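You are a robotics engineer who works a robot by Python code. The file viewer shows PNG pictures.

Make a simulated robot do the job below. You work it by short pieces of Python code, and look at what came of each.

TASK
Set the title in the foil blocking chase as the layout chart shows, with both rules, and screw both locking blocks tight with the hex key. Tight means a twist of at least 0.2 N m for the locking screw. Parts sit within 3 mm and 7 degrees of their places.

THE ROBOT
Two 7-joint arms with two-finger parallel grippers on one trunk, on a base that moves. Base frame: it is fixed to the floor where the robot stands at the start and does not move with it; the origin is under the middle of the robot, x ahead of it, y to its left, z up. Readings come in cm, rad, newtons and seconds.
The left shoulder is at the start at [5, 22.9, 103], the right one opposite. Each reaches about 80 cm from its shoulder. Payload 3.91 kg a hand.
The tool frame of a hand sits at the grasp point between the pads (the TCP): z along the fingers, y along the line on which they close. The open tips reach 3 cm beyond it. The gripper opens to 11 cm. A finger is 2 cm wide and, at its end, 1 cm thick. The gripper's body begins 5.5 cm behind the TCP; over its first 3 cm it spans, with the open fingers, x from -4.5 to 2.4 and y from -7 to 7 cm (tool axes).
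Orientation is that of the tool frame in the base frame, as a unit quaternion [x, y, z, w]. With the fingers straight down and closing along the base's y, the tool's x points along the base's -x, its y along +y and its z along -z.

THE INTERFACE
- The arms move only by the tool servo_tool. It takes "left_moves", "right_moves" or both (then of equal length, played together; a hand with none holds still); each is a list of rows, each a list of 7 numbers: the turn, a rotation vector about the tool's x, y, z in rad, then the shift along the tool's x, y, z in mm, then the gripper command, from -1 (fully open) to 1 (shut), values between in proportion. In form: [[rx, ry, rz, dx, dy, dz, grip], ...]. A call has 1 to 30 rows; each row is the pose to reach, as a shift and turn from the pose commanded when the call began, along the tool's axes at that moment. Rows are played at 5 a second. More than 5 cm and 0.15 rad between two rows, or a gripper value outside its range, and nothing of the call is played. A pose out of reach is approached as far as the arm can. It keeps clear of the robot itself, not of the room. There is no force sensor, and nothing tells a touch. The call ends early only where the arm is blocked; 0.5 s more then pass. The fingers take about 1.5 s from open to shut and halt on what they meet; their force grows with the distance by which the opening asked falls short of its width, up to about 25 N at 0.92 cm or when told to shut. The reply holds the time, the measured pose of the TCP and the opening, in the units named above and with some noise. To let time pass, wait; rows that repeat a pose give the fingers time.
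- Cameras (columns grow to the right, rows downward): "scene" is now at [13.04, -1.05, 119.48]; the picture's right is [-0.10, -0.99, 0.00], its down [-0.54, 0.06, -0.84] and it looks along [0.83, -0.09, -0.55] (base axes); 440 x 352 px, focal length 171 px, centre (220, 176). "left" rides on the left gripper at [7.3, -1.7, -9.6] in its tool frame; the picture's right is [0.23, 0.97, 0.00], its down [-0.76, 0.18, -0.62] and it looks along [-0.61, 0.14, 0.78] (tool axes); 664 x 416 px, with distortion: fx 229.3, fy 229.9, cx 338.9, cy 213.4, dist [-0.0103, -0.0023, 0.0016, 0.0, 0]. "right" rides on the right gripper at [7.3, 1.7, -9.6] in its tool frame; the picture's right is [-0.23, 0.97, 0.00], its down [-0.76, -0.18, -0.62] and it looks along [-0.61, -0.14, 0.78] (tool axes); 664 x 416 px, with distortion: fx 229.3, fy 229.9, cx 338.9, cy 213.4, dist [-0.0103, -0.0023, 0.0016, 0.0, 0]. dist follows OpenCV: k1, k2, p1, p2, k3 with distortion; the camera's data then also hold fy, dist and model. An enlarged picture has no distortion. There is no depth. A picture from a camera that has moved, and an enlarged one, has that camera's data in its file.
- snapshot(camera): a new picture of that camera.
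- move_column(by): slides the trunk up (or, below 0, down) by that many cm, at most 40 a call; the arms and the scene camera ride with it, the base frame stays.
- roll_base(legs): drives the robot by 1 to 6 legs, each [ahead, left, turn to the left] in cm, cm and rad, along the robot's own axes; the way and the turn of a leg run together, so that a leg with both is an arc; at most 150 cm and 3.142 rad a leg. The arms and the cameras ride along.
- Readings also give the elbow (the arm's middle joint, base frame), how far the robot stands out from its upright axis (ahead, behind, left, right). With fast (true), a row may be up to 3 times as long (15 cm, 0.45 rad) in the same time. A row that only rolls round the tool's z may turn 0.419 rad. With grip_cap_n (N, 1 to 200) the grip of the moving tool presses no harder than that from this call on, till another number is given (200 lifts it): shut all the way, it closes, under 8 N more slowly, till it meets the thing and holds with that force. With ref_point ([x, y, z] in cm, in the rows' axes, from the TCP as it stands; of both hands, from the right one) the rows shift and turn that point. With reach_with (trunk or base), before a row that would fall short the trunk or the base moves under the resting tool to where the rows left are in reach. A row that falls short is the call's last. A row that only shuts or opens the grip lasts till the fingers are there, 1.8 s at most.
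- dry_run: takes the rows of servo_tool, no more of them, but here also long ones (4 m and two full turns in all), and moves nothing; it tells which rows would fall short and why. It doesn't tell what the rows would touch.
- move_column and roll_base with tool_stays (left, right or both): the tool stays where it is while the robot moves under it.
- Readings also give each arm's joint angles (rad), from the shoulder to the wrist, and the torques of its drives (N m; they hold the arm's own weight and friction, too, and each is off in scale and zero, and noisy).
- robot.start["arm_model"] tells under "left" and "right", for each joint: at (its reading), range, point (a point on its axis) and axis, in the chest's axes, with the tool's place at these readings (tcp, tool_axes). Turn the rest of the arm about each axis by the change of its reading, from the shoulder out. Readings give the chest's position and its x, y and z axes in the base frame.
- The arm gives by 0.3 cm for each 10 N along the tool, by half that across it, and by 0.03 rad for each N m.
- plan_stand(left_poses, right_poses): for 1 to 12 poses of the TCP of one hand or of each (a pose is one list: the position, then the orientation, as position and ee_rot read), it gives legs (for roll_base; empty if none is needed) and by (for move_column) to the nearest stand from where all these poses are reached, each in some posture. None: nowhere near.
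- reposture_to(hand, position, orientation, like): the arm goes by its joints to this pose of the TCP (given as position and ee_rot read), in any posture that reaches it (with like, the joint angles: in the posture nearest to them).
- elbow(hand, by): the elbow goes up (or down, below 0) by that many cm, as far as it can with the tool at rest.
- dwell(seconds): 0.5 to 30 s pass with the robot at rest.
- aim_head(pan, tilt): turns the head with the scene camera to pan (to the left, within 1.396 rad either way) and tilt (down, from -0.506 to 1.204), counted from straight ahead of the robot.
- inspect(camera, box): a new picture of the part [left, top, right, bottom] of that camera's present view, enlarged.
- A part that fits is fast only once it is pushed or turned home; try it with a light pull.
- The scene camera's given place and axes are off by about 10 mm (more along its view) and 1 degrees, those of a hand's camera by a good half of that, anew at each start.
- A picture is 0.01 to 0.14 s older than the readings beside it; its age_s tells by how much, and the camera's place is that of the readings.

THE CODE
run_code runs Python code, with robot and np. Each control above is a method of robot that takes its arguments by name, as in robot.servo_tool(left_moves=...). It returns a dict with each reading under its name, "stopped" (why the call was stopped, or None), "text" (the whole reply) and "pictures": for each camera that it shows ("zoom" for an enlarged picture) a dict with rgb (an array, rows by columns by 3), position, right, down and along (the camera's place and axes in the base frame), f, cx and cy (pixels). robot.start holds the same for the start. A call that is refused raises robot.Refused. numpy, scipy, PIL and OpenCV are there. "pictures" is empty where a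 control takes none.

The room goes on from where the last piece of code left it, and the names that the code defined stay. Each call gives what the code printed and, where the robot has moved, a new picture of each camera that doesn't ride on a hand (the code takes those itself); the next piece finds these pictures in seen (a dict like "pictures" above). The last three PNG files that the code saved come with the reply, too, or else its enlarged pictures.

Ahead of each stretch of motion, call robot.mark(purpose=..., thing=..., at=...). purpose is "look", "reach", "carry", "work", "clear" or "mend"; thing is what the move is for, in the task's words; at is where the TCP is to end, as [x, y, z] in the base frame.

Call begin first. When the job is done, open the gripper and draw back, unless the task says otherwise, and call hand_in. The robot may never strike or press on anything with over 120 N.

Request:
begin()

```text
The code runs in /workdir/runs/start0.
clock: 0.0
left_position: [38.41, 16.0, 112.04]
left_ee_rot: [-0.001, 1.0, 0.0, 0.0]
left_gripper_width: 11.01
left_joint angles: [2.147, 0.649, -1.401, 1.658, -1.023, 2.011, -1.967]
left_joint torques: [15.75, -1.37, 4.53, -1.63, -0.07, 0.06, 0.17]
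left_elbow: [26.8, 40.3, 117.73]
right_position: [32.88, -12.37, 118.36]
right_ee_rot: [0.001, 1.0, 0.001, 0.0]
right_gripper_width: 10.97
right_joint angles: [2.396, 0.548, -1.484, 1.595, -0.789, 2.011, -1.88]
right_joint torques: [12.75, -1.16, 3.24, -1.45, 0.09, 0.07, 0.08]
right_elbow: [23.3, -37.57, 123.26]
trunk travel left (down, up): [-25.0, 25.3]
robot x, y, heading: [-0.22, 0.12, -0.0]
stands out: [42.9, 29.5, 46.7, 43.7]
chest position: [-0.06, 0.02, 103.0]
chest axes: [[1.0, 0.0, 0.0], [0.0, 1.0, 0.0], [0.0, 0.0, 1.0]]
head pan, tilt: [-0.105, 0.578]
at 0 s; pictures: scene
```

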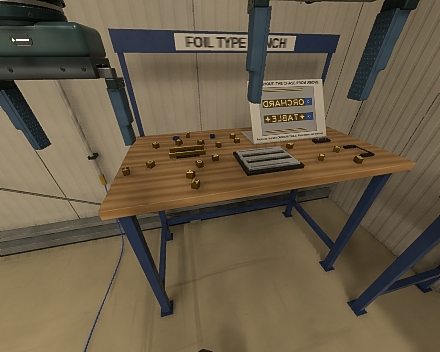

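```python
from PIL import Image
import os
print(robot.start.keys())
print(robot.start['arm_model'])
def show(pic,name,scale=1):
    im=Image.fromarray(pic['rgb'])
    if scale!=1: im=im.resize((int(im.width*scale),int(im.height*scale)),Image.LANCZOS)
    im.save(name)
Z={}
for n,b in [('chart',[240,70,340,150]),('chase',[225,125,325,190]),('left',[115,120,245,200])]:
    r=robot.inspect(camera='scene',box=b)
    Z[n]=r['pictures']['zoom']
    print({k:v for k,v in Z[n].items() if k!='rgb'},Z[n]['rgb'].shape)
    show(Z[n],n+'.png')
print(r['text'])
```

```text
dict_keys(['stopped', 'text', 'clock', 'left_position', 'left_ee_rot', 'left_gripper_width', 'left_joint angles', 'left_joint torques', 'left_elbow', 'right_position', 'right_ee_rot', 'right_gripper_width', 'right_joint angles', 'right_joint torques', 'right_elbow', 'trunk travel left (down, up)', 'robot x, y, heading', 'stands out', 'chest position', 'chest axes', 'head pan, tilt', 'pictures', 'arm_model'])
{'left': {'at': [2.14693, 0.64944, -1.40202, 1.65754, -1.02311, 2.00992, -1.96664], 'range': [[-1.15192, 2.96706], [-0.40143, 2.56563], [-2.56563, 2.56563], [0.03491, 2.51327], [-2.86234, 2.86234], [-2.00713, 2.00713], [-3.00197, 3.00197]], 'point': [[5.0, 16.46, 0.0], [5.0, 22.9, 0.0], [11.21, 28.52, 4.04], [26.52, 40.08, 14.38], [31.27, 33.13, 19.42], [38.39, 16.11, 28.12], [38.4, 16.11, 22.62]], 'axis': [[0.0, -1.0, 0.0], [-0.5448, 0.0, 0.8386], [-0.6679, -0.6047, -0.4339], [0.6222, -0.1338, -0.7713], [-0.349, 0.8346, -0.4263], [0.9223, 0.3866, 0.0018], [-0.0022, 0.0004, 1.0]], 'slides': [False, False, False, False, False, False, False], 'tcp': [38.43, 16.1, 9.12], 'tool_axes': [[-1.0, -0.001, -0.0022], [-0.001, 1.0, -0.0004], [0.0022, -0.0004, -1.0]]}, 'right': {'at': [2.39616, 0.54856, -1.48423, 1.59453,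 -0.78959, 2.00992, -1.87955], 'range': [[-1.15192, 2.96706], [-0.40143, 2.56563], [-2.56563, 2.56563], [0.03491, 2.51327], [-2.86234, 2.86234], [-2.00713, 2.00713], [-3.00197, 3.00197]], 'point': [[5.0, -16.46, 0.0], [5.0, -22.9, 0.0], [10.38, -27.75, 5.83], [23.52, -37.36, 20.32], [27.33, -30.09, 25.68], [32.94, -12.5, 34.35], [32.94, -12.5, 28.85]], 'axis': [[0.0, -1.0, 0.0], [0.7348, 0.0, -0.6782], [0.5787, -0.5214, 0.627], [-0.7627, -0.0738, 0.6426], [0.275, 0.8622, 0.4254], [-0.9527, 0.3039, 0.0], [0.0001, 0.0002, -1.0]], 'slides': [False, False, False, False, False, False, False], 'tcp': [32.94, -12.5, 15.35], 'tool_axes': [[-1.0, 0.0001, -0.0001], [0.0001, 1.0, 0.0002], [0.0001, 0.0002, -1.0]]}}
{'position': array([ 13.04,  -1.05, 119.48]), 'right': array([-0.1038, -0.9946,  0.    ]), 'down': array([-0.543 ,  0.0567, -0.8378]), 'along': array([ 0.8333, -0.087 , -0.546 ]), 'f': 752.7, 'cx': -88.0, 'cy': 466.4, 'age_s': 0.033} (352, 440, 3)
{'position': array([ 13.04,  -1.05, 119.48]), 'right': array([-0.1038, -0.9946,  0.    ]), 'down': array([-0.543 ,  0.0567, -0.8378]), 'along': array([ 0.8333, -0.087 , -0.546 ]), 'f': 752.7, 'cx': -22.0, 'cy': 257.4, 'age_s': 0.033} (352, 440, 3)
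{'position': array([ 13.04,  -1.05, 119.48]), 'right': array([-0.1038, -0.9946,  0.    ]), 'down': array([-0.543 ,  0.0567, -0.8378]), 'along': array([ 0.8333, -0.087 , -0.546 ]), 'f': 579.0, 'cx': 355.4, 'cy': 230.2, 'age_s': 0.033} (352, 440, 3)
3.38 times; it has an f, cx and cy of its own
at 0 s; pictures: chart.png, chase.png, left.png
```

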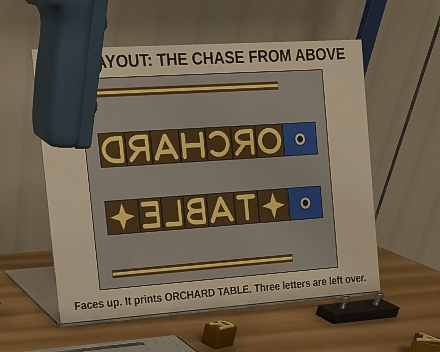

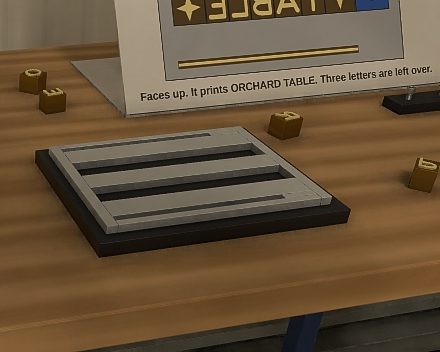

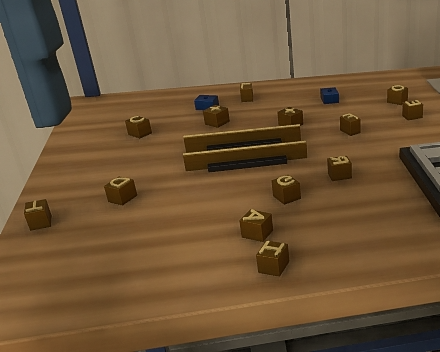

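```python
r=robot.inspect(camera='scene',box=[305,120,385,180]); Z['right']=r['pictures']['zoom']; show(Z['right'],'right.png',2)
for c in ['left','right']:
    r=robot.snapshot(camera=c); Z['h'+c]=r['pictures'][c]; show(Z['h'+c],'h'+c+'.png',1.5)
    print({k:v for k,v in Z['h'+c].items() if k!='rgb'})
```

```text
{'position': array([ 31.12,  14.4 , 121.7 ]), 'right': array([-0.2269,  0.9739, -0.0015]), 'down': array([0.7597, 0.178 , 0.6254]), 'along': array([ 0.6094,  0.1408, -0.7803]), 'f': 229.3, 'cx': 338.9, 'cy': 213.4, 'fy': 229.9, 'dist': array([-0.0103, -0.0023,  0.0016,  0.    ,  0.    ]), 'model': 'radial', 'age_s': 0.019}
{'position': array([ 25.59, -10.91, 127.93]), 'right': array([2.271e-01, 9.738e-01, 2.000e-04]), 'down': array([ 0.7617, -0.1778,  0.623 ]), 'along': array([ 0.6068, -0.1413, -0.7822]), 'f': 229.3, 'cx': 338.9, 'cy': 213.4, 'fy': 229.9, 'dist': array([-0.0103, -0.0023,  0.0016,  0.    ,  0.    ]), 'model': 'radial', 'age_s': 0.043}
at 0 s; pictures: right.png, hleft.png, hright.png
```

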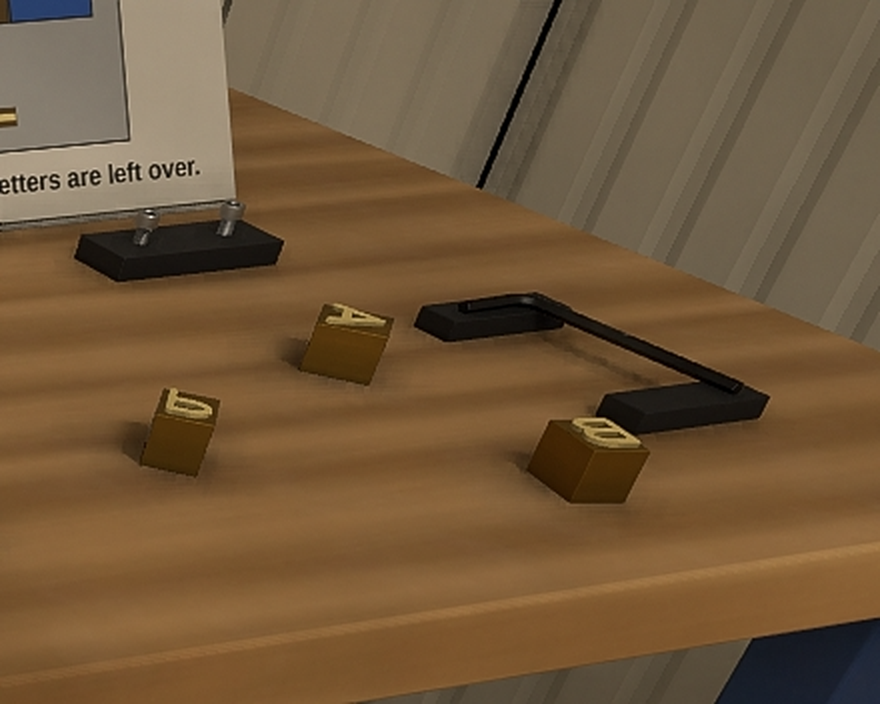

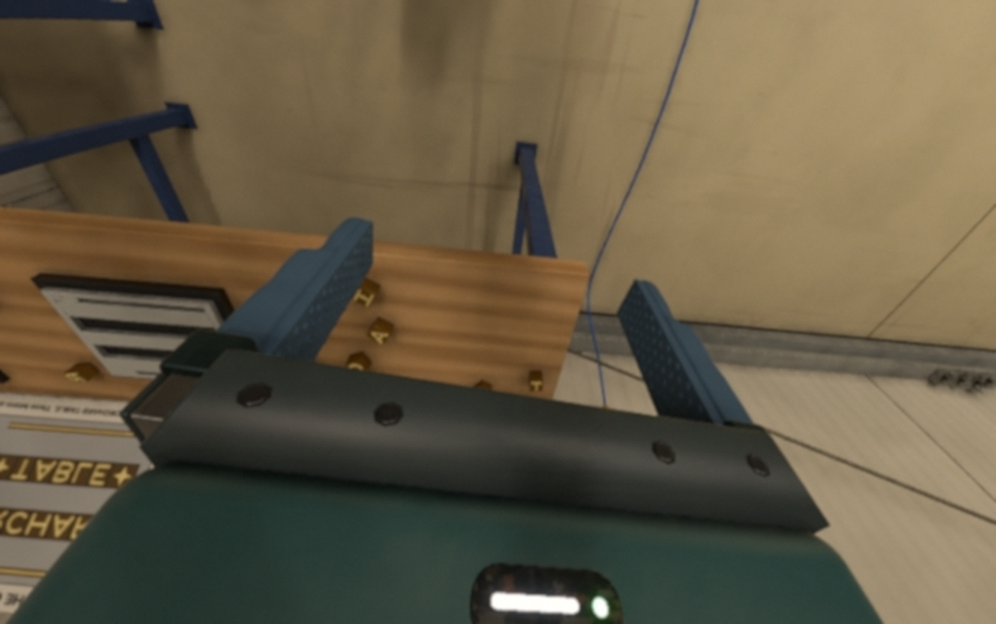

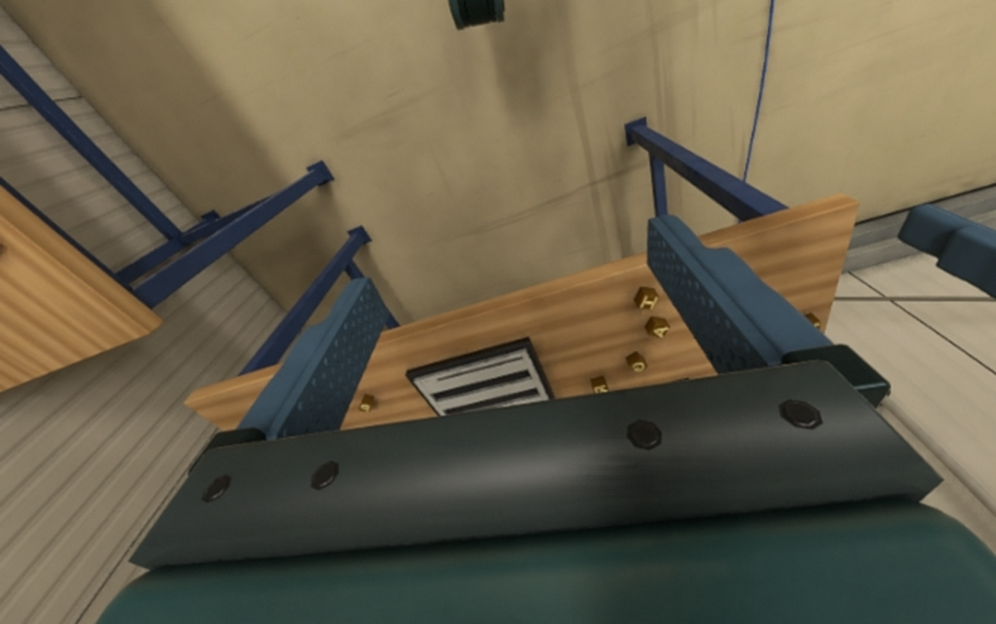

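```python
def zoom(cam,box,name,scale=2):
    r=robot.inspect(camera=cam,box=[int(v) for v in box]); p=r['pictures']['zoom']; show(p,name+'.png',scale); Z[name]=p; return p
zoom('scene',[160,120,225,160],'blocks',2.5)
zoom('scene',[300,125,340,155],'screws',2)
zoom('scene',[250,80,325,145],'chart',2.5)
```

```text
at 0 s; pictures: blocks.png, screws.png, chart.png
```

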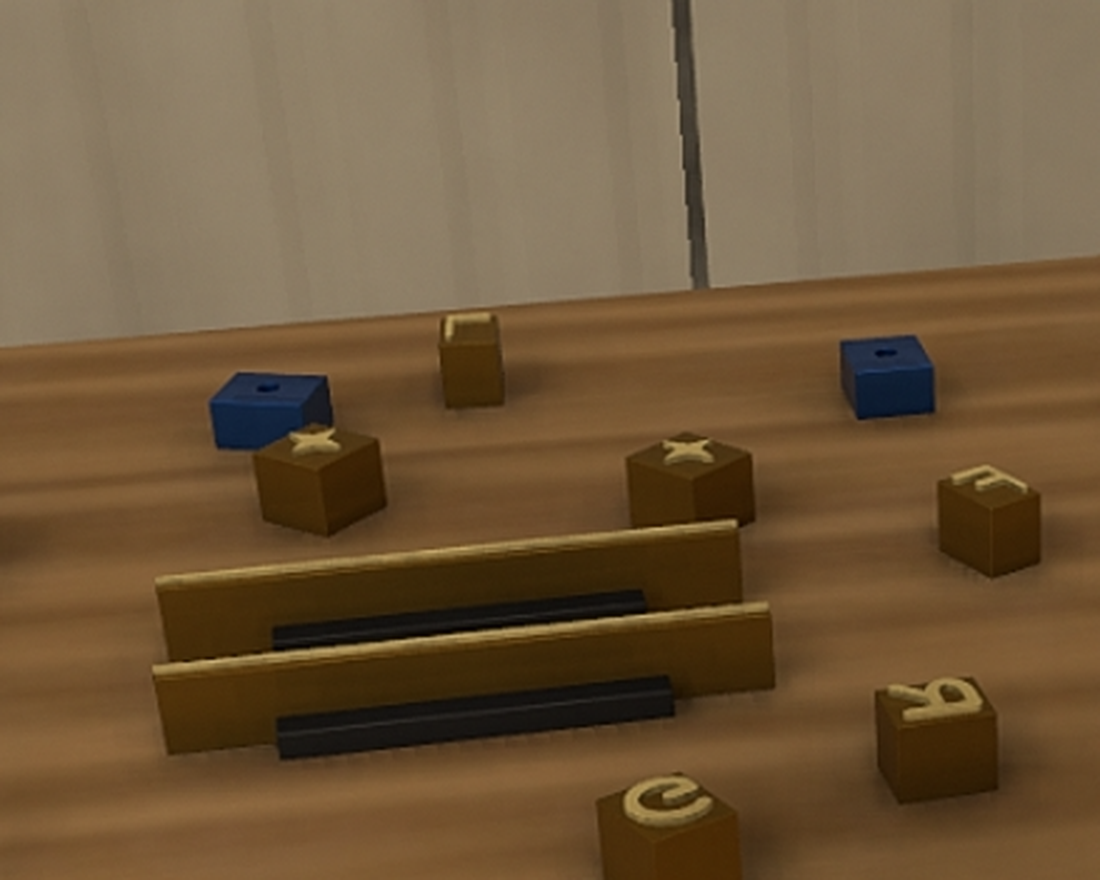

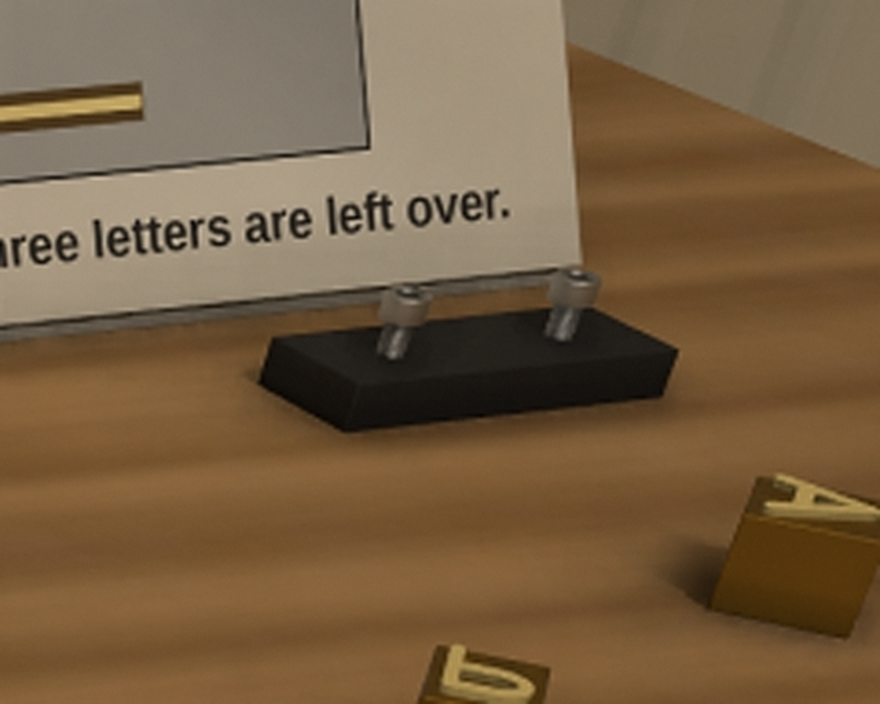

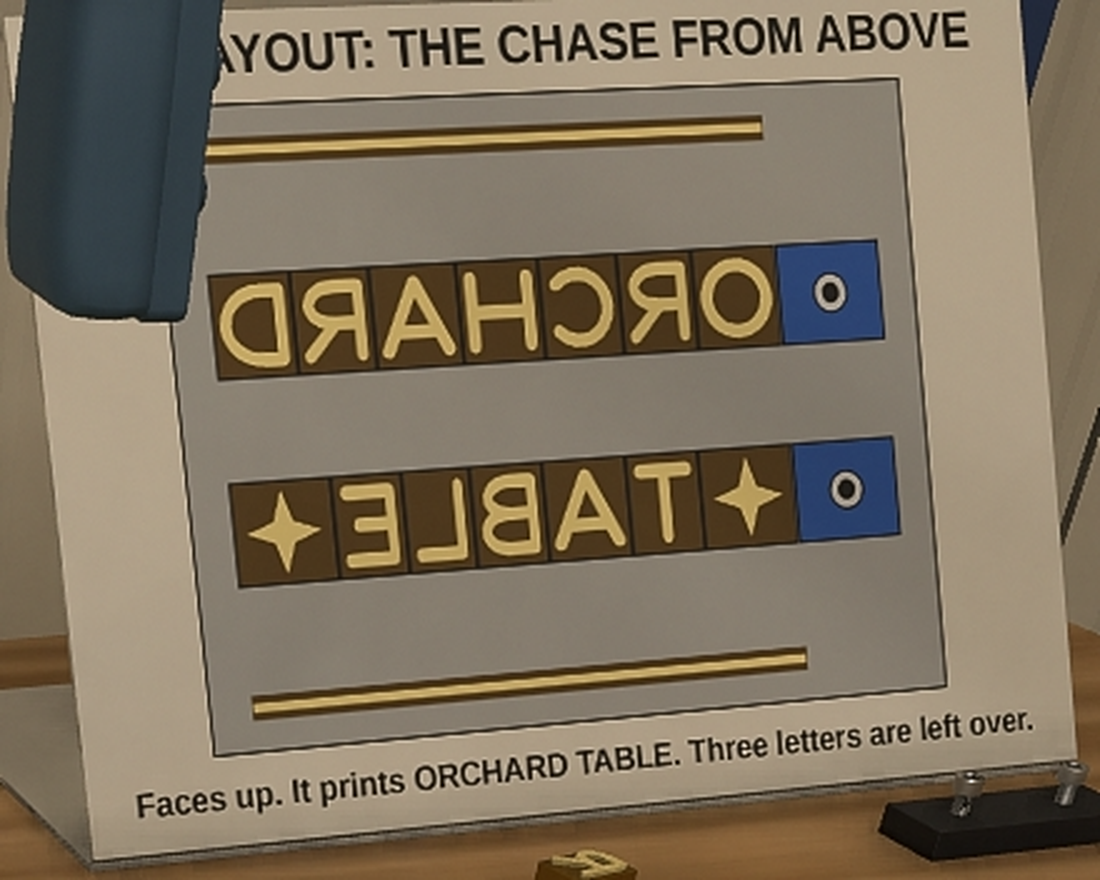

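```python
import cv2
from scipy.spatial.transform import Rotation as Rot
def ray(p,u,v):
    fx=p['f']; fy=p.get('fy',fx)
    x=(u-p['cx'])/fx; y=(v-p['cy'])/fy
    if 'dist' in p and p['dist'] is not None:
        K=np.array([[fx,0,p['cx']],[0,fy,p['cy']],[0,0,1.]])
        x,y=cv2.undistortPoints(np.array([[[u,v]]],float),K,np.array(p['dist'],float))[0,0]
    d=x*np.array(p['right'])+y*np.array(p['down'])+np.array(p['along'])
    return np.array(p['position'],float),d/np.linalg.norm(d)
def onz(p,u,v,z):
    o,d=ray(p,u,v); return o+d*(z-o[2])/d[2]
def tri(rays):
    A=np.zeros((3,3));b=np.zeros(3)
    for o,d in rays:
        M=np.eye(3)-np.outer(d,d);A+=M;b+=M@o
    X=np.linalg.solve(A,b)
    return X,[round(float(np.linalg.norm(np.cross(X-o,d))),2) for o,d in rays]
def proj(p,X):
    X=np.atleast_2d(X)-np.array(p['position'])
    x=X@np.array(p['right']);y=X@np.array(p['down']);z=X@np.array(p['along'])
    x=x/z;y=y/z
    if 'dist' in p and p['dist'] is not None:
        k1,k2,p1,p2,k3=p['dist'];r2=x*x+y*y;s=1+k1*r2+k2*r2**2+k3*r2**3
        x,y=x*s+2*p1*x*y+p2*(r2+2*x*x),y*s+p1*(r2+2*y*y)+2*p2*x*y
    return np.stack([x*p['f']+p['cx'],y*p.get('fy',p['f'])+p['cy']],1)
S0=robot.start['pictures']['scene']
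show(S0,'s0.png',3)
zoom('left',[200,150,410,280],'zl',1.5)
zoom('right',[260,190,470,300],'zr',1.5)
```

```text
at 0 s; pictures: s0.png, zl.png, zr.png
```

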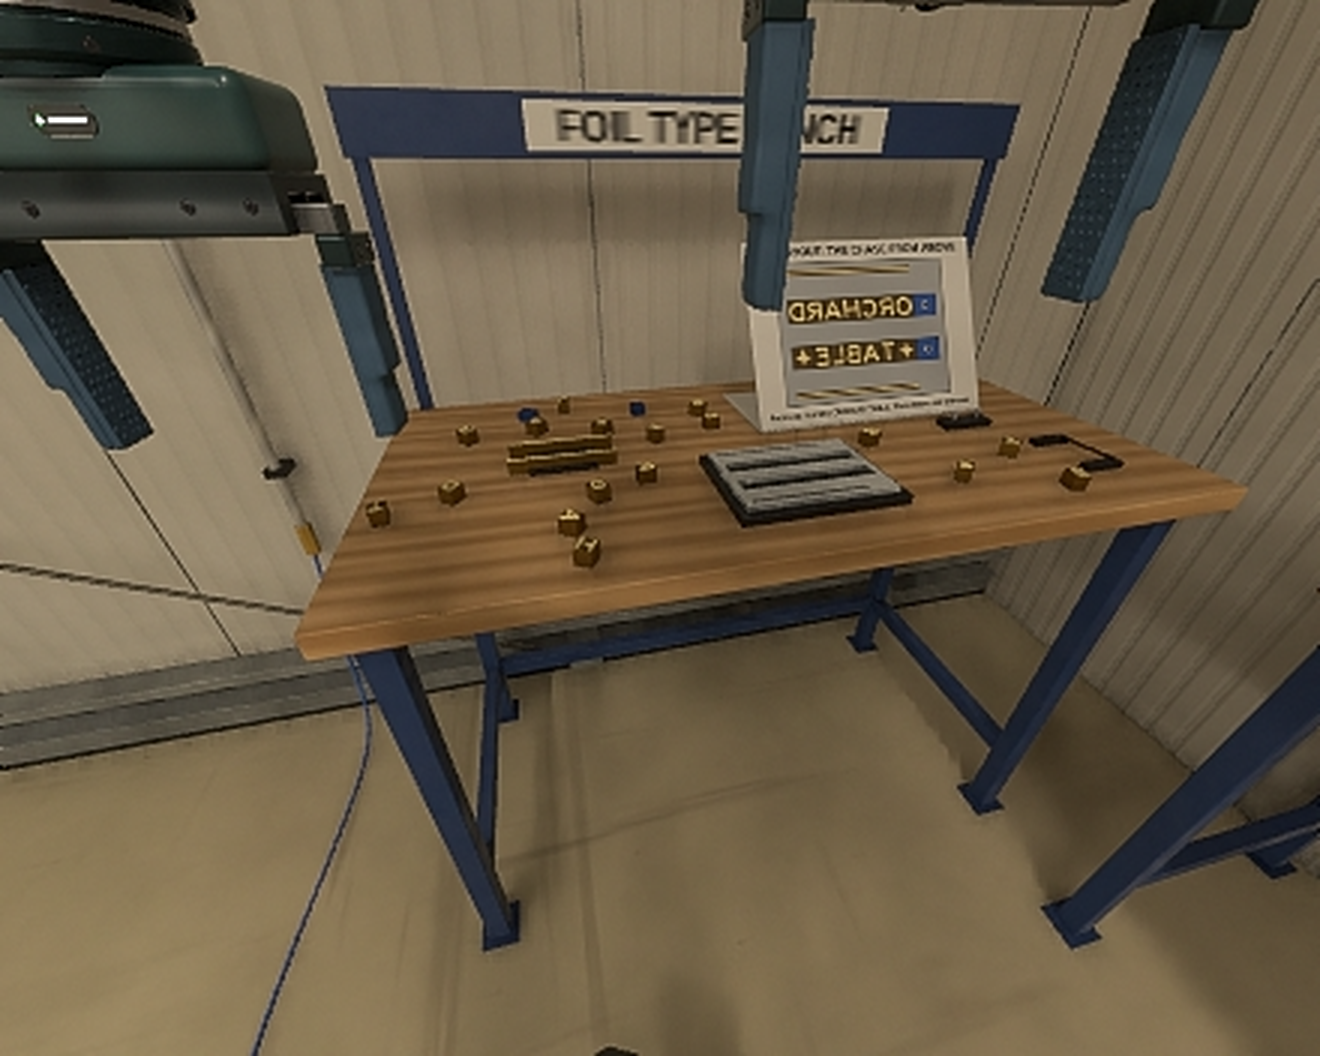

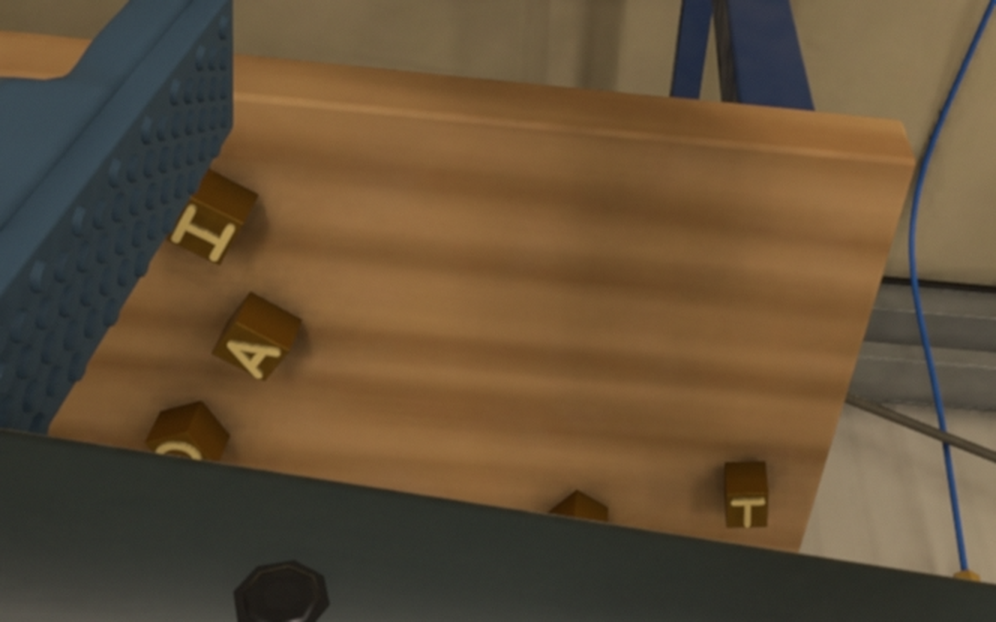

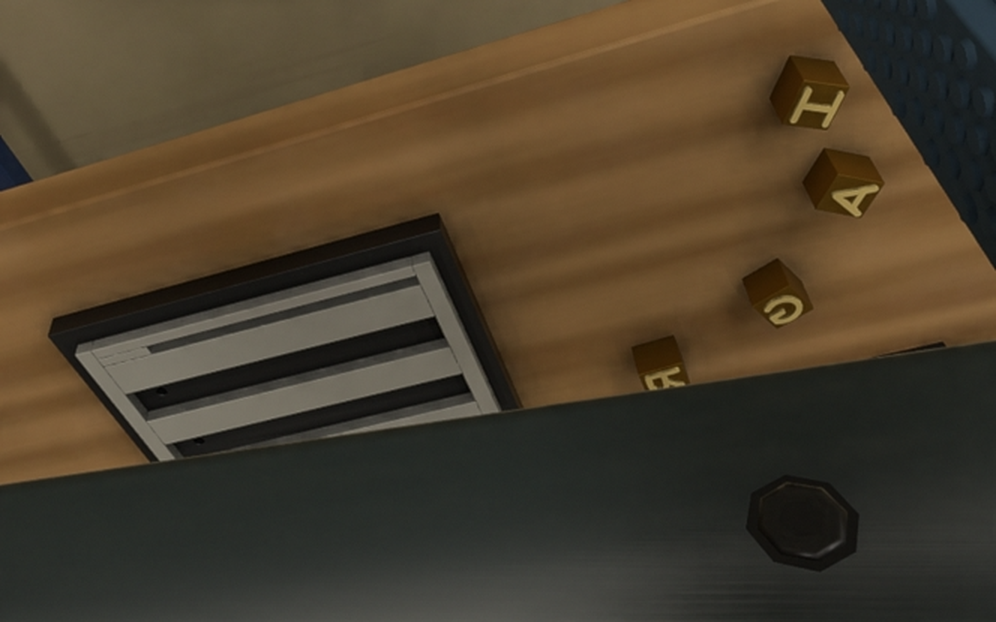

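```python
print(tri([ray(Z['left'],272,248),ray(Z['zl'],205/1.5,234/1.5),ray(Z['zr'],817/1.5,107/1.5)]))
print(tri([ray(Z['left'],255,215),ray(Z['zl'],254/1.5,357/1.5),ray(Z['zr'],853/1.5,198/1.5)]))
print(tri([ray(Z['zl'],254/1.5,357/1.5),ray(Z['zr'],853/1.5,198/1.5)]))
print(tri([ray(Z['left'],37,205),ray(Z['zl'],747/1.5,511/1.5)]))
print('corner',tri([ray(S0,298/3,636/3),ray(Z['zl'],915/1.5,163/1.5),ray(Z['hright'],857/1.5,204/1.5)]))
print('chase fl',tri([ray(Z['chase'],108,225),ray(Z['zr'],431/1.5,258/1.5)]))
print('chase fr',tri([ray(Z['chase'],331,198),ray(Z['zr'],76/1.5,354/1.5)]))
for n,(u,v) in dict(fl=(298,636),fr=(1247,488),bl=(412,410),br=(985,381)).items():
    print(n,onz(S0,u/3,v/3,82))
for n,(u,v) in dict(fl=(503,925),fr=(982,797),bl=(505,710),br=(862,642),o=(1072,925)).items():
    print('foot',n,onz(S0,u/3,v/3,0))
```

```text
(array([58.57675347,  2.3920703 , 87.6516266 ]), [0.49, 0.4, 0.22])
(array([64.58526276,  4.2254667 , 87.72933305]), [0.53, 0.42, 0.25])
(array([65.11117267,  4.38514068, 86.85853031]), [0.01, 0.01])
(array([68.4991901 , 27.00675289, 88.37264311]), [0.29, 0.29])
corner (array([50.6322861 , 28.97697794, 85.00281468]), [0.25, 0.23, 0.11])
chase fl (array([ 61.62415981, -16.31721938,  89.8638021 ]), [0.14, 0.14])
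chase fr (array([ 64.41997155, -35.87760764,  89.62301308]), [0.15, 0.15])
fl [54.15132443 31.45289152 82.        ]
fr [ 72.05449739 -96.85842069  82.        ]
bl [119.97273254  39.3043467   82.        ]
br [126.07720053 -90.80745399  82.        ]
foot fl [57.57846925 25.07456018  0.        ]
foot fr [ 71.69947196 -83.67582062   0.        ]
foot bl [1.08293445e+02 3.20337929e+01 1.42108547e-14]
foot br [ 1.22692597e+02 -7.70749373e+01 -1.42108547e-14]
foot o [ 46.06416755 -85.25419188   0.        ]
at 0 s; pictures: none, as the robot has not moved
```

```python
for n,(u,v) in dict(fl=(298,636),fr=(1247,488),bl=(412,410),br=(985,381)).items():
    print(n,onz(S0,u/3,v/3,85).round(1))
P0=dict(T=(377,506),D=(452,486),C=(467,430),H=(586,541),A=(571,516),G=(598,484),R=(646,466),F=(655,428),s1=(536,421),s2=(601,420),L=(564,400),b1=(528,410),b2=(637,404),O=(697,403),E=(711,415),R2=(869,431),P=(965,464),A2=(1010,440),B=(1076,471),sc1=(956,412),sc2=(974,411),k1=(1060,437),k2=(1112,461),r1=(508,461),r2=(616,451))
for n,(u,v) in P0.items(): print(n,onz(S0,u/3,v/3,87.5).round(1))
for u,v in [(35,150),(99,243),(350,209),(262,130)]: print(onz(Z['chase'],u,v,86.5).round(1))
for u,v in [(49,148),(108,225),(331,198),(246,127)]: print(onz(Z['chase'],u,v,87.5).round(1))
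print(onz(S0,762/3,430/3,85),onz(S0,979/3,412/3,85))
```

```text
fl [50.9 28.9 85. ]
fr [ 67.3 -89.2  85. ]
bl [111.4  36.1  85. ]
br [117.  -83.6  85. ]
T [70.3 27.7 87.5]
D [74.6 19.8 87.5]
C [93.9 21.8 87.5]
H [60.1  2.2 87.5]
A [65.5  4.1 87.5]
G [73.2  0.9 87.5]
R [77.9 -5.8 87.5]
F [91.6 -8.4 87.5]
s1 [96.7 11.1 87.5]
s2 [96.   0.3 87.5]
L [106.8   7.   87.5]
b1 [102.2  13.   87.5]
b2 [103.2  -6.3  87.5]
O [102.6 -17.2  87.5]
E [ 96.4 -18.6  87.5]
R2 [ 86.8 -42.5  87.5]
P [ 73.8 -50.7  87.5]
A2 [ 81.  -62.6  87.5]
B [ 70.2 -64.5  87.5]
sc1 [ 93.4 -61.4  87.5]
sc2 [ 93.5 -64.9  87.5]
k1 [ 81.3 -71.2  87.5]
k2 [ 72.6 -72.1  87.5]
r1 [81.5 13.6 87.5]
r2 [83.3 -1.8 87.5]
[ 82.9 -14.2  86.5]
[ 64.5 -16.5  86.5]
[ 67.8 -40.1  86.5]
[ 85.3 -39.6  86.5]
[ 81.1 -15.3  87.5]
[ 65.6 -17.4  87.5]
[ 68.2 -38.2  87.5]
[ 84.1 -37.   87.5]
[ 94.88397009 -27.43981331  85.        ] [ 99.22421556 -70.45403992  85.        ]
at 0 s; pictures: none, as the robot has not moved
```

```python
print('other table corner',onz(Z['hright'],162/1.5,322/1.5,85), 'wheel',onz(Z['hright'],476/1.5,27/1.5,10))
for i in range(3):
    r=robot.snapshot(camera='left'); print(r.keys(), r['pictures']['left']['position'],r['pictures']['left']['along'])
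robot.mark(purpose='look',thing='bench and chase',at=[38.4,16.0,112.0])
r=robot.aim_head(pan=0.0,tilt=1.05)
print(r['text'])
S1=robot.snapshot(camera='scene')['pictures']['scene']; show(S1,'s1.png',2.5)
print({k:v for k,v in S1.items() if k!='rgb'})
```

```text
other table corner [ 46.39631211 -73.41964111  85.        ] wheel [ 19.25376027 -18.13938009  10.        ]
dict_keys(['stopped', 'text', 'taken', 'pictures']) [ 31.12  14.4  121.7 ] [ 0.6094  0.1408 -0.7803]
dict_keys(['stopped', 'text', 'taken', 'pictures']) [ 31.12  14.4  121.7 ] [ 0.6094  0.1408 -0.7803]
dict_keys(['stopped', 'text', 'taken', 'pictures']) [ 31.12  14.4  121.7 ] [ 0.6094  0.1408 -0.7803]
clock: 1.3
left_position: [38.41, 16.0, 112.03]
left_ee_rot: [-0.001, 1.0, 0.0, 0.0]
left_gripper_width: 11.01
left_joint angles: [2.147, 0.649, -1.401, 1.658, -1.023, 2.011, -1.967]
left_joint torques: [15.69, -1.26, 4.56, -1.79, -0.08, 0.06, 0.14]
left_elbow: [26.8, 40.3, 117.73]
right_position: [32.88, -12.36, 118.36]
right_ee_rot: [0.001, 1.0, 0.001, 0.0]
right_gripper_width: 10.97
right_joint angles: [2.396, 0.548, -1.484, 1.595, -0.789, 2.011, -1.88]
right_joint torques: [12.85, -0.71, 3.4, -1.66, 0.08, 0.06, 0.06]
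right_elbow: [23.3, -37.57, 123.26]
trunk travel left (down, up): [-25.0, 25.3]
robot x, y, heading: [-0.22, 0.12, -0.0]
stands out: [42.9, 29.5, 46.7, 43.7]
chest position: [-0.06, 0.02, 103.0]
chest axes: [[1.0, 0.0, 0.0], [0.0, 1.0, 0.0], [0.0, 0.0, 1.0]]
head pan, tilt: [0.0, 1.049]
{'position': array([ 10.33,  -0.  , 115.26]), 'right': array([-7.e-04, -1.e+00,  0.e+00]), 'down': array([-8.672e-01,  6.000e-04, -4.980e-01]), 'along': array([ 4.980e-01, -4.000e-04, -8.672e-01]), 'f': 171.1, 'cx': 220.0, 'cy': 176.0, 'age_s': 0.025}
at 1 s; pictures: scene, s1.png
```

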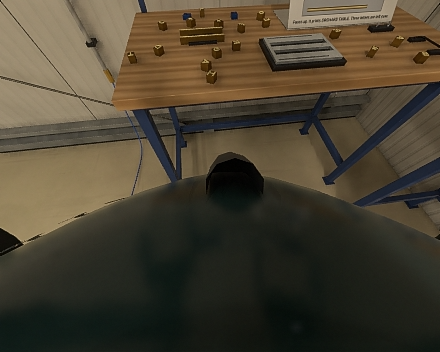

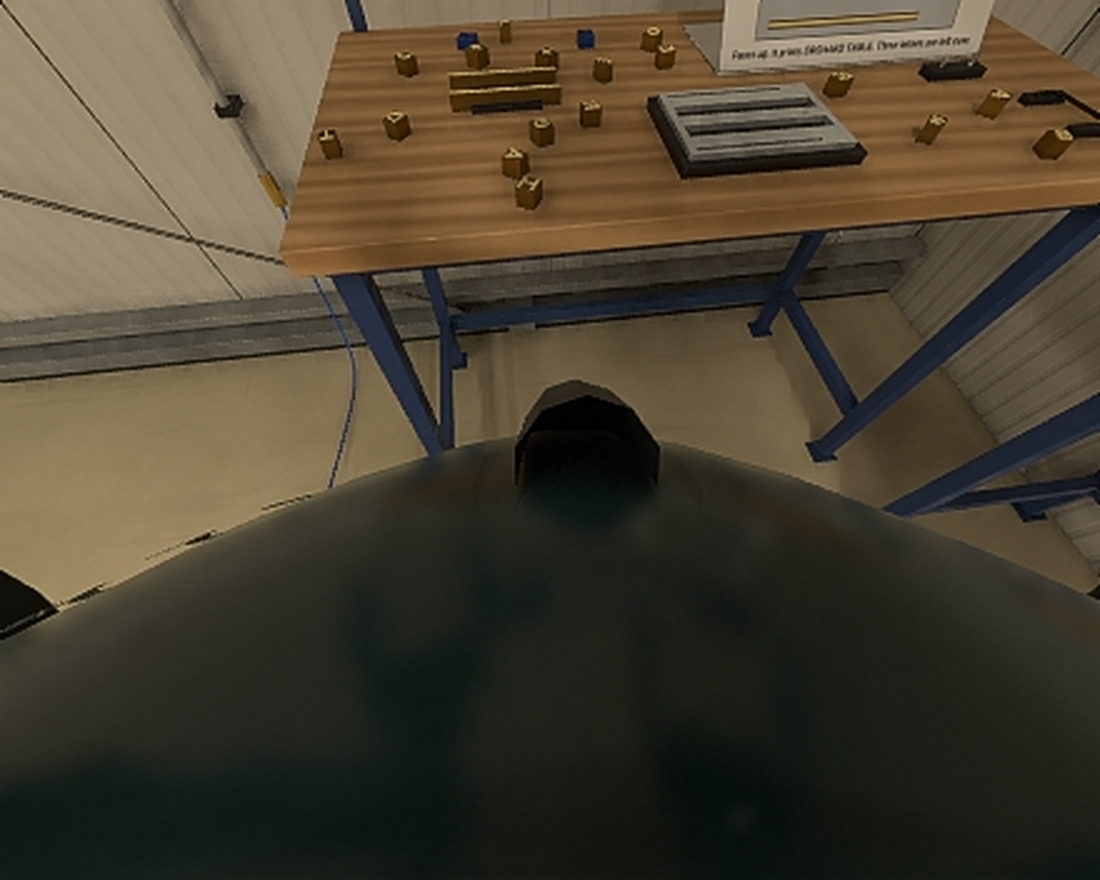

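```python
R_last=r
def Rdown(yaw):
    # fingers down; yaw=0: tool y along +y, tool x along -x
    return Rot.from_euler('z',yaw).as_matrix()@np.diag([-1.,1,-1])
def Rq(q): return Rot.from_quat(q).as_matrix()
def row(p0,R0,p,R,g):
    return list(Rot.from_matrix(R0.T@R).as_rotvec())+list(R0.T@(np.array(p,float)-p0)*10)+[g]
p0=np.array(r['left_position']);R0=Rq(r['left_ee_rot'])
rows=[row(p0,R0,[x,0,88],Rdown(0),-1) for x in [40,34,30,28,26,24,22,20,18,16,14,12]]
d=robot.dry_run(left_moves=rows); print(d['text'])
q=Rot.from_matrix(Rdown(0.12+np.pi/2)).as_quat()
print(robot.plan_stand(left_poses=[[106.8,7,89]+list(q)])['text'])
print(robot.plan_stand(left_poses=[[106.8,7,89]+list(q),[75,-27,90]+list(q)],right_poses=[[93,-64,89]+list(q),[75,-27,90]+list(q)])['text'])
```

```text
left hand would fall short: row 7, 8, 9, 10, 11, 12 (row 7: the arm would meet the robot's body; short by 2.1 cm and 0.0 rad; no clear posture reaches the last pose from here; it does with the base -10.0 cm ahead and 0.0 to the left and the trunk moved by 15.0; with reach_with the robot looks for a place from which the rows are in reach)
legs: [[30.0, 0.0, 0.0], [0.0, 0.0, -1.047]]
by: 0.0
legs: None
by: None
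at 1 s; pictures: scene
```

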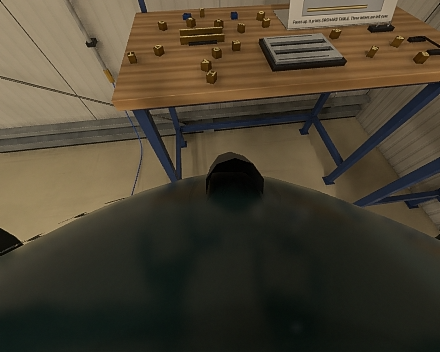

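```python
import re
def Rax(z,y):
    z=np.array(z,float);z/=np.linalg.norm(z);y=np.array(y,float);y-=z*(y@z);y/=np.linalg.norm(y)
    return np.stack([np.cross(y,z),y,z],1)
for z in [100,92,85,78,70,62]:
    Rb=Rax([-0.5,-0.85,-0.1],[0,0,1])
    rows=[row(p0,R0,[34,5,z],Rb,1)]+[row(p0,R0,[x,0,z],Rb,1) for x in np.arange(26,3,-1.0)]
    d=robot.dry_run(left_moves=rows); print(z,d['text'][:230])
```

```text
100 left hand would fall short: row 12, 13, 14, 15, 16, 17, 18, 19, 20, 21, 22, 23, 24 (row 12: joint 4 at its end (1 is at the shoulder); short by 1.1 cm and 0.0 rad; no clear posture reaches the last pose from here; it does with the
92 left hand would fall short: row 12, 13, 14, 15, 16, 17, 18, 19, 20, 21, 22, 23, 24 (row 12: the arm would meet the robot's body; short by 0.7 cm and 0.0 rad; no clear posture reaches the last pose from here; it does with the base 
85 left hand would fall short: row 13, 14, 15, 16, 17, 18, 19, 20, 21, 22, 23, 24 (row 13: the arm would meet the robot's body; short by 0.5 cm and 0.0 rad; no clear posture reaches the last pose from here; it does with the base -10.
78 left hand would fall short: row 16, 17, 18, 19, 20, 21, 22, 23, 24 (row 16: the arm would meet the robot's body; short by 1.3 cm and 0.0 rad; no clear posture reaches the last pose from here; it does with the base -10.0 cm ahead a
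70 left hand would fall short: row 11, 12, 13, 14, 15, 16, 17, 18, 19, 20, 21, 22, 23, 24 (row 11: the arm would meet the robot's body; short by 1.3 cm and 0.0 rad; no clear posture reaches the last pose from here; it does with the b
62 left hand would fall short: row 5, 6, 7, 8, 9, 10, 11, 12, 13, 14, 15, 16, 17, 18, 19, 20, 21, 22, 23, 24 (row 5: the arm would meet the robot's body; short by 1.0 cm and 0.0 rad; no clear posture reaches the last pose from here;
at 1 s; pictures: scene
```

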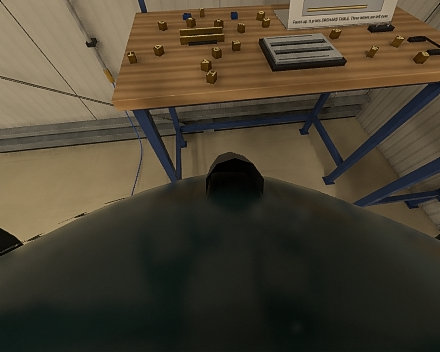

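```python
def edge(p,a,b,z=85):
    A=onz(p,*a,z);B=onz(p,*b,z);d=A-B;ang=np.arctan2(-d[0],d[1]);print(A.round(1),B.round(1),round(ang,3))
edge(S1,(280/2.5,250/2.5),(1100/2.5,189/2.5))
edge(S0,(298/3,636/3),(1247/3,488/3))
edge(Z['zl'],(915/1.5,163/1.5),(240/1.5,97/1.5))
edge(Z['zr'],(780/1.5,2/1.5),(0/1.5,228/1.5))
edge(Z['zr'],(431/1.5,258/1.5),(76/1.5,354/1.5),87.5)
edge(Z['chase'],(108,225),(331,198),87.5)
P1=dict(T=(329,135),D=(396,117),C=(405,56),H=(528,182),A=(514,154),G=(541,123),R=(591,106),F=(603,61),s1=(477,48),s2=(546,52),L=(504,24),b1=(467,35),b2=(585,33),O=(652,32),E=(666,49),R2=(841,77),P=(936,119),A2=(998,94),B=(1059,134))
for n,(u,v) in P1.items(): print(n,onz(S1,u/2.5,v/2.5,87.5).round(1))
```

```text
[51.7 29.5 85. ] [ 63.3 -67.7  85. ] 0.118
[50.9 28.9 85. ] [ 67.3 -89.2  85. ] 0.139
[50.5 29.2 85. ] [53.6  3.4 85. ] 0.119
[54.1  1.4 85. ] [ 58.7 -39.   85. ] 0.116
[ 63.8 -16.8  87.5] [ 66.5 -37.4  87.5] 0.131
[ 65.6 -17.4  87.5] [ 68.2 -38.2  87.5] 0.122
T [70.9 28.  87.5]
D [75.5 20.3 87.5]
C [94.7 22.3 87.5]
H [60.3  2.5 87.5]
A [66.3  4.3 87.5]
G [73.9  1.1 87.5]
R [78.5 -5.6 87.5]
F [92.9 -8.1 87.5]
s1 [97.7 11.5 87.5]
s2 [96.2  0.6 87.5]
L [107.6   7.7  87.5]
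b1 [102.9  13.5  87.5]
b2 [103.7  -5.8  87.5]
O [104.1 -16.9  87.5]
E [ 97.3 -18.3  87.5]
R2 [ 87.3 -42.5  87.5]
P [ 74.9 -50.8  87.5]
A2 [ 82.  -62.7  87.5]
B [ 71.  -64.7  87.5]
at 1 s; pictures: none, as the robot has not moved
```

```python
robot.mark(purpose='reach',thing='stand at the bench with the chase',at=[74.8,-1.2,122.0])
r=robot.move_column(by=10)
r=robot.roll_base(legs=[[37.2,-23.8,0.118]])
print(r['stopped'])
r=robot.aim_head(pan=0.0,tilt=0.72)
print(r['text'])
S2=robot.snapshot(camera='scene')['pictures']['scene']; show(S2,'s2.png',3)
print({k:v for k,v in S2.items() if k!='rgb'})
for c in ['left','right']:
    Z['h2'+c]=robot.snapshot(camera=c)['pictures'][c]; show(Z['h2'+c],'h'+c+'.png',1.5)
```

```text
None
clock: 7.1
left_position: [74.67, -1.07, 122.09]
left_ee_rot: [-0.058, 0.998, 0.0, 0.001]
left_gripper_width: 11.01
left_joint angles: [2.149, 0.649, -1.401, 1.656, -1.023, 2.011, -1.967]
left_joint torques: [15.61, -1.41, 4.38, -1.7, -0.08, 0.06, 0.14]
left_elbow: [60.04, 21.56, 127.61]
right_position: [72.64, -30.07, 128.34]
right_ee_rot: [-0.059, 0.998, 0.0, 0.0]
right_gripper_width: 10.97
right_joint angles: [2.4, 0.548, -1.487, 1.592, -0.789, 2.011, -1.883]
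right_joint torques: [12.72, -1.19, 3.17, -1.43, 0.07, 0.07, 0.06]
right_elbow: [66.15, -55.8, 133.18]
trunk travel left (down, up): [-34.9, 15.4]
robot x, y, heading: [38.34, -21.83, 0.114]
stands out: [42.9, 29.5, 46.7, 43.7]
chest position: [38.54, -21.49, 112.92]
chest axes: [[0.9932, 0.1163, 0.0], [-0.1163, 0.9932, 0.0], [0.0, 0.0, 1.0]]
head pan, tilt: [0.0, 0.719]
{'position': array([ 50.86, -20.08, 128.01]), 'right': array([ 0.1156, -0.9933,  0.    ]), 'down': array([-0.6548, -0.0762, -0.7519]), 'along': array([ 0.7469,  0.0869, -0.6593]), 'f': 171.1, 'cx': 220.0, 'cy': 176.0, 'age_s': 0.018}
at 7 s; pictures: scene, s2.png, hleft.png, hright.png
```

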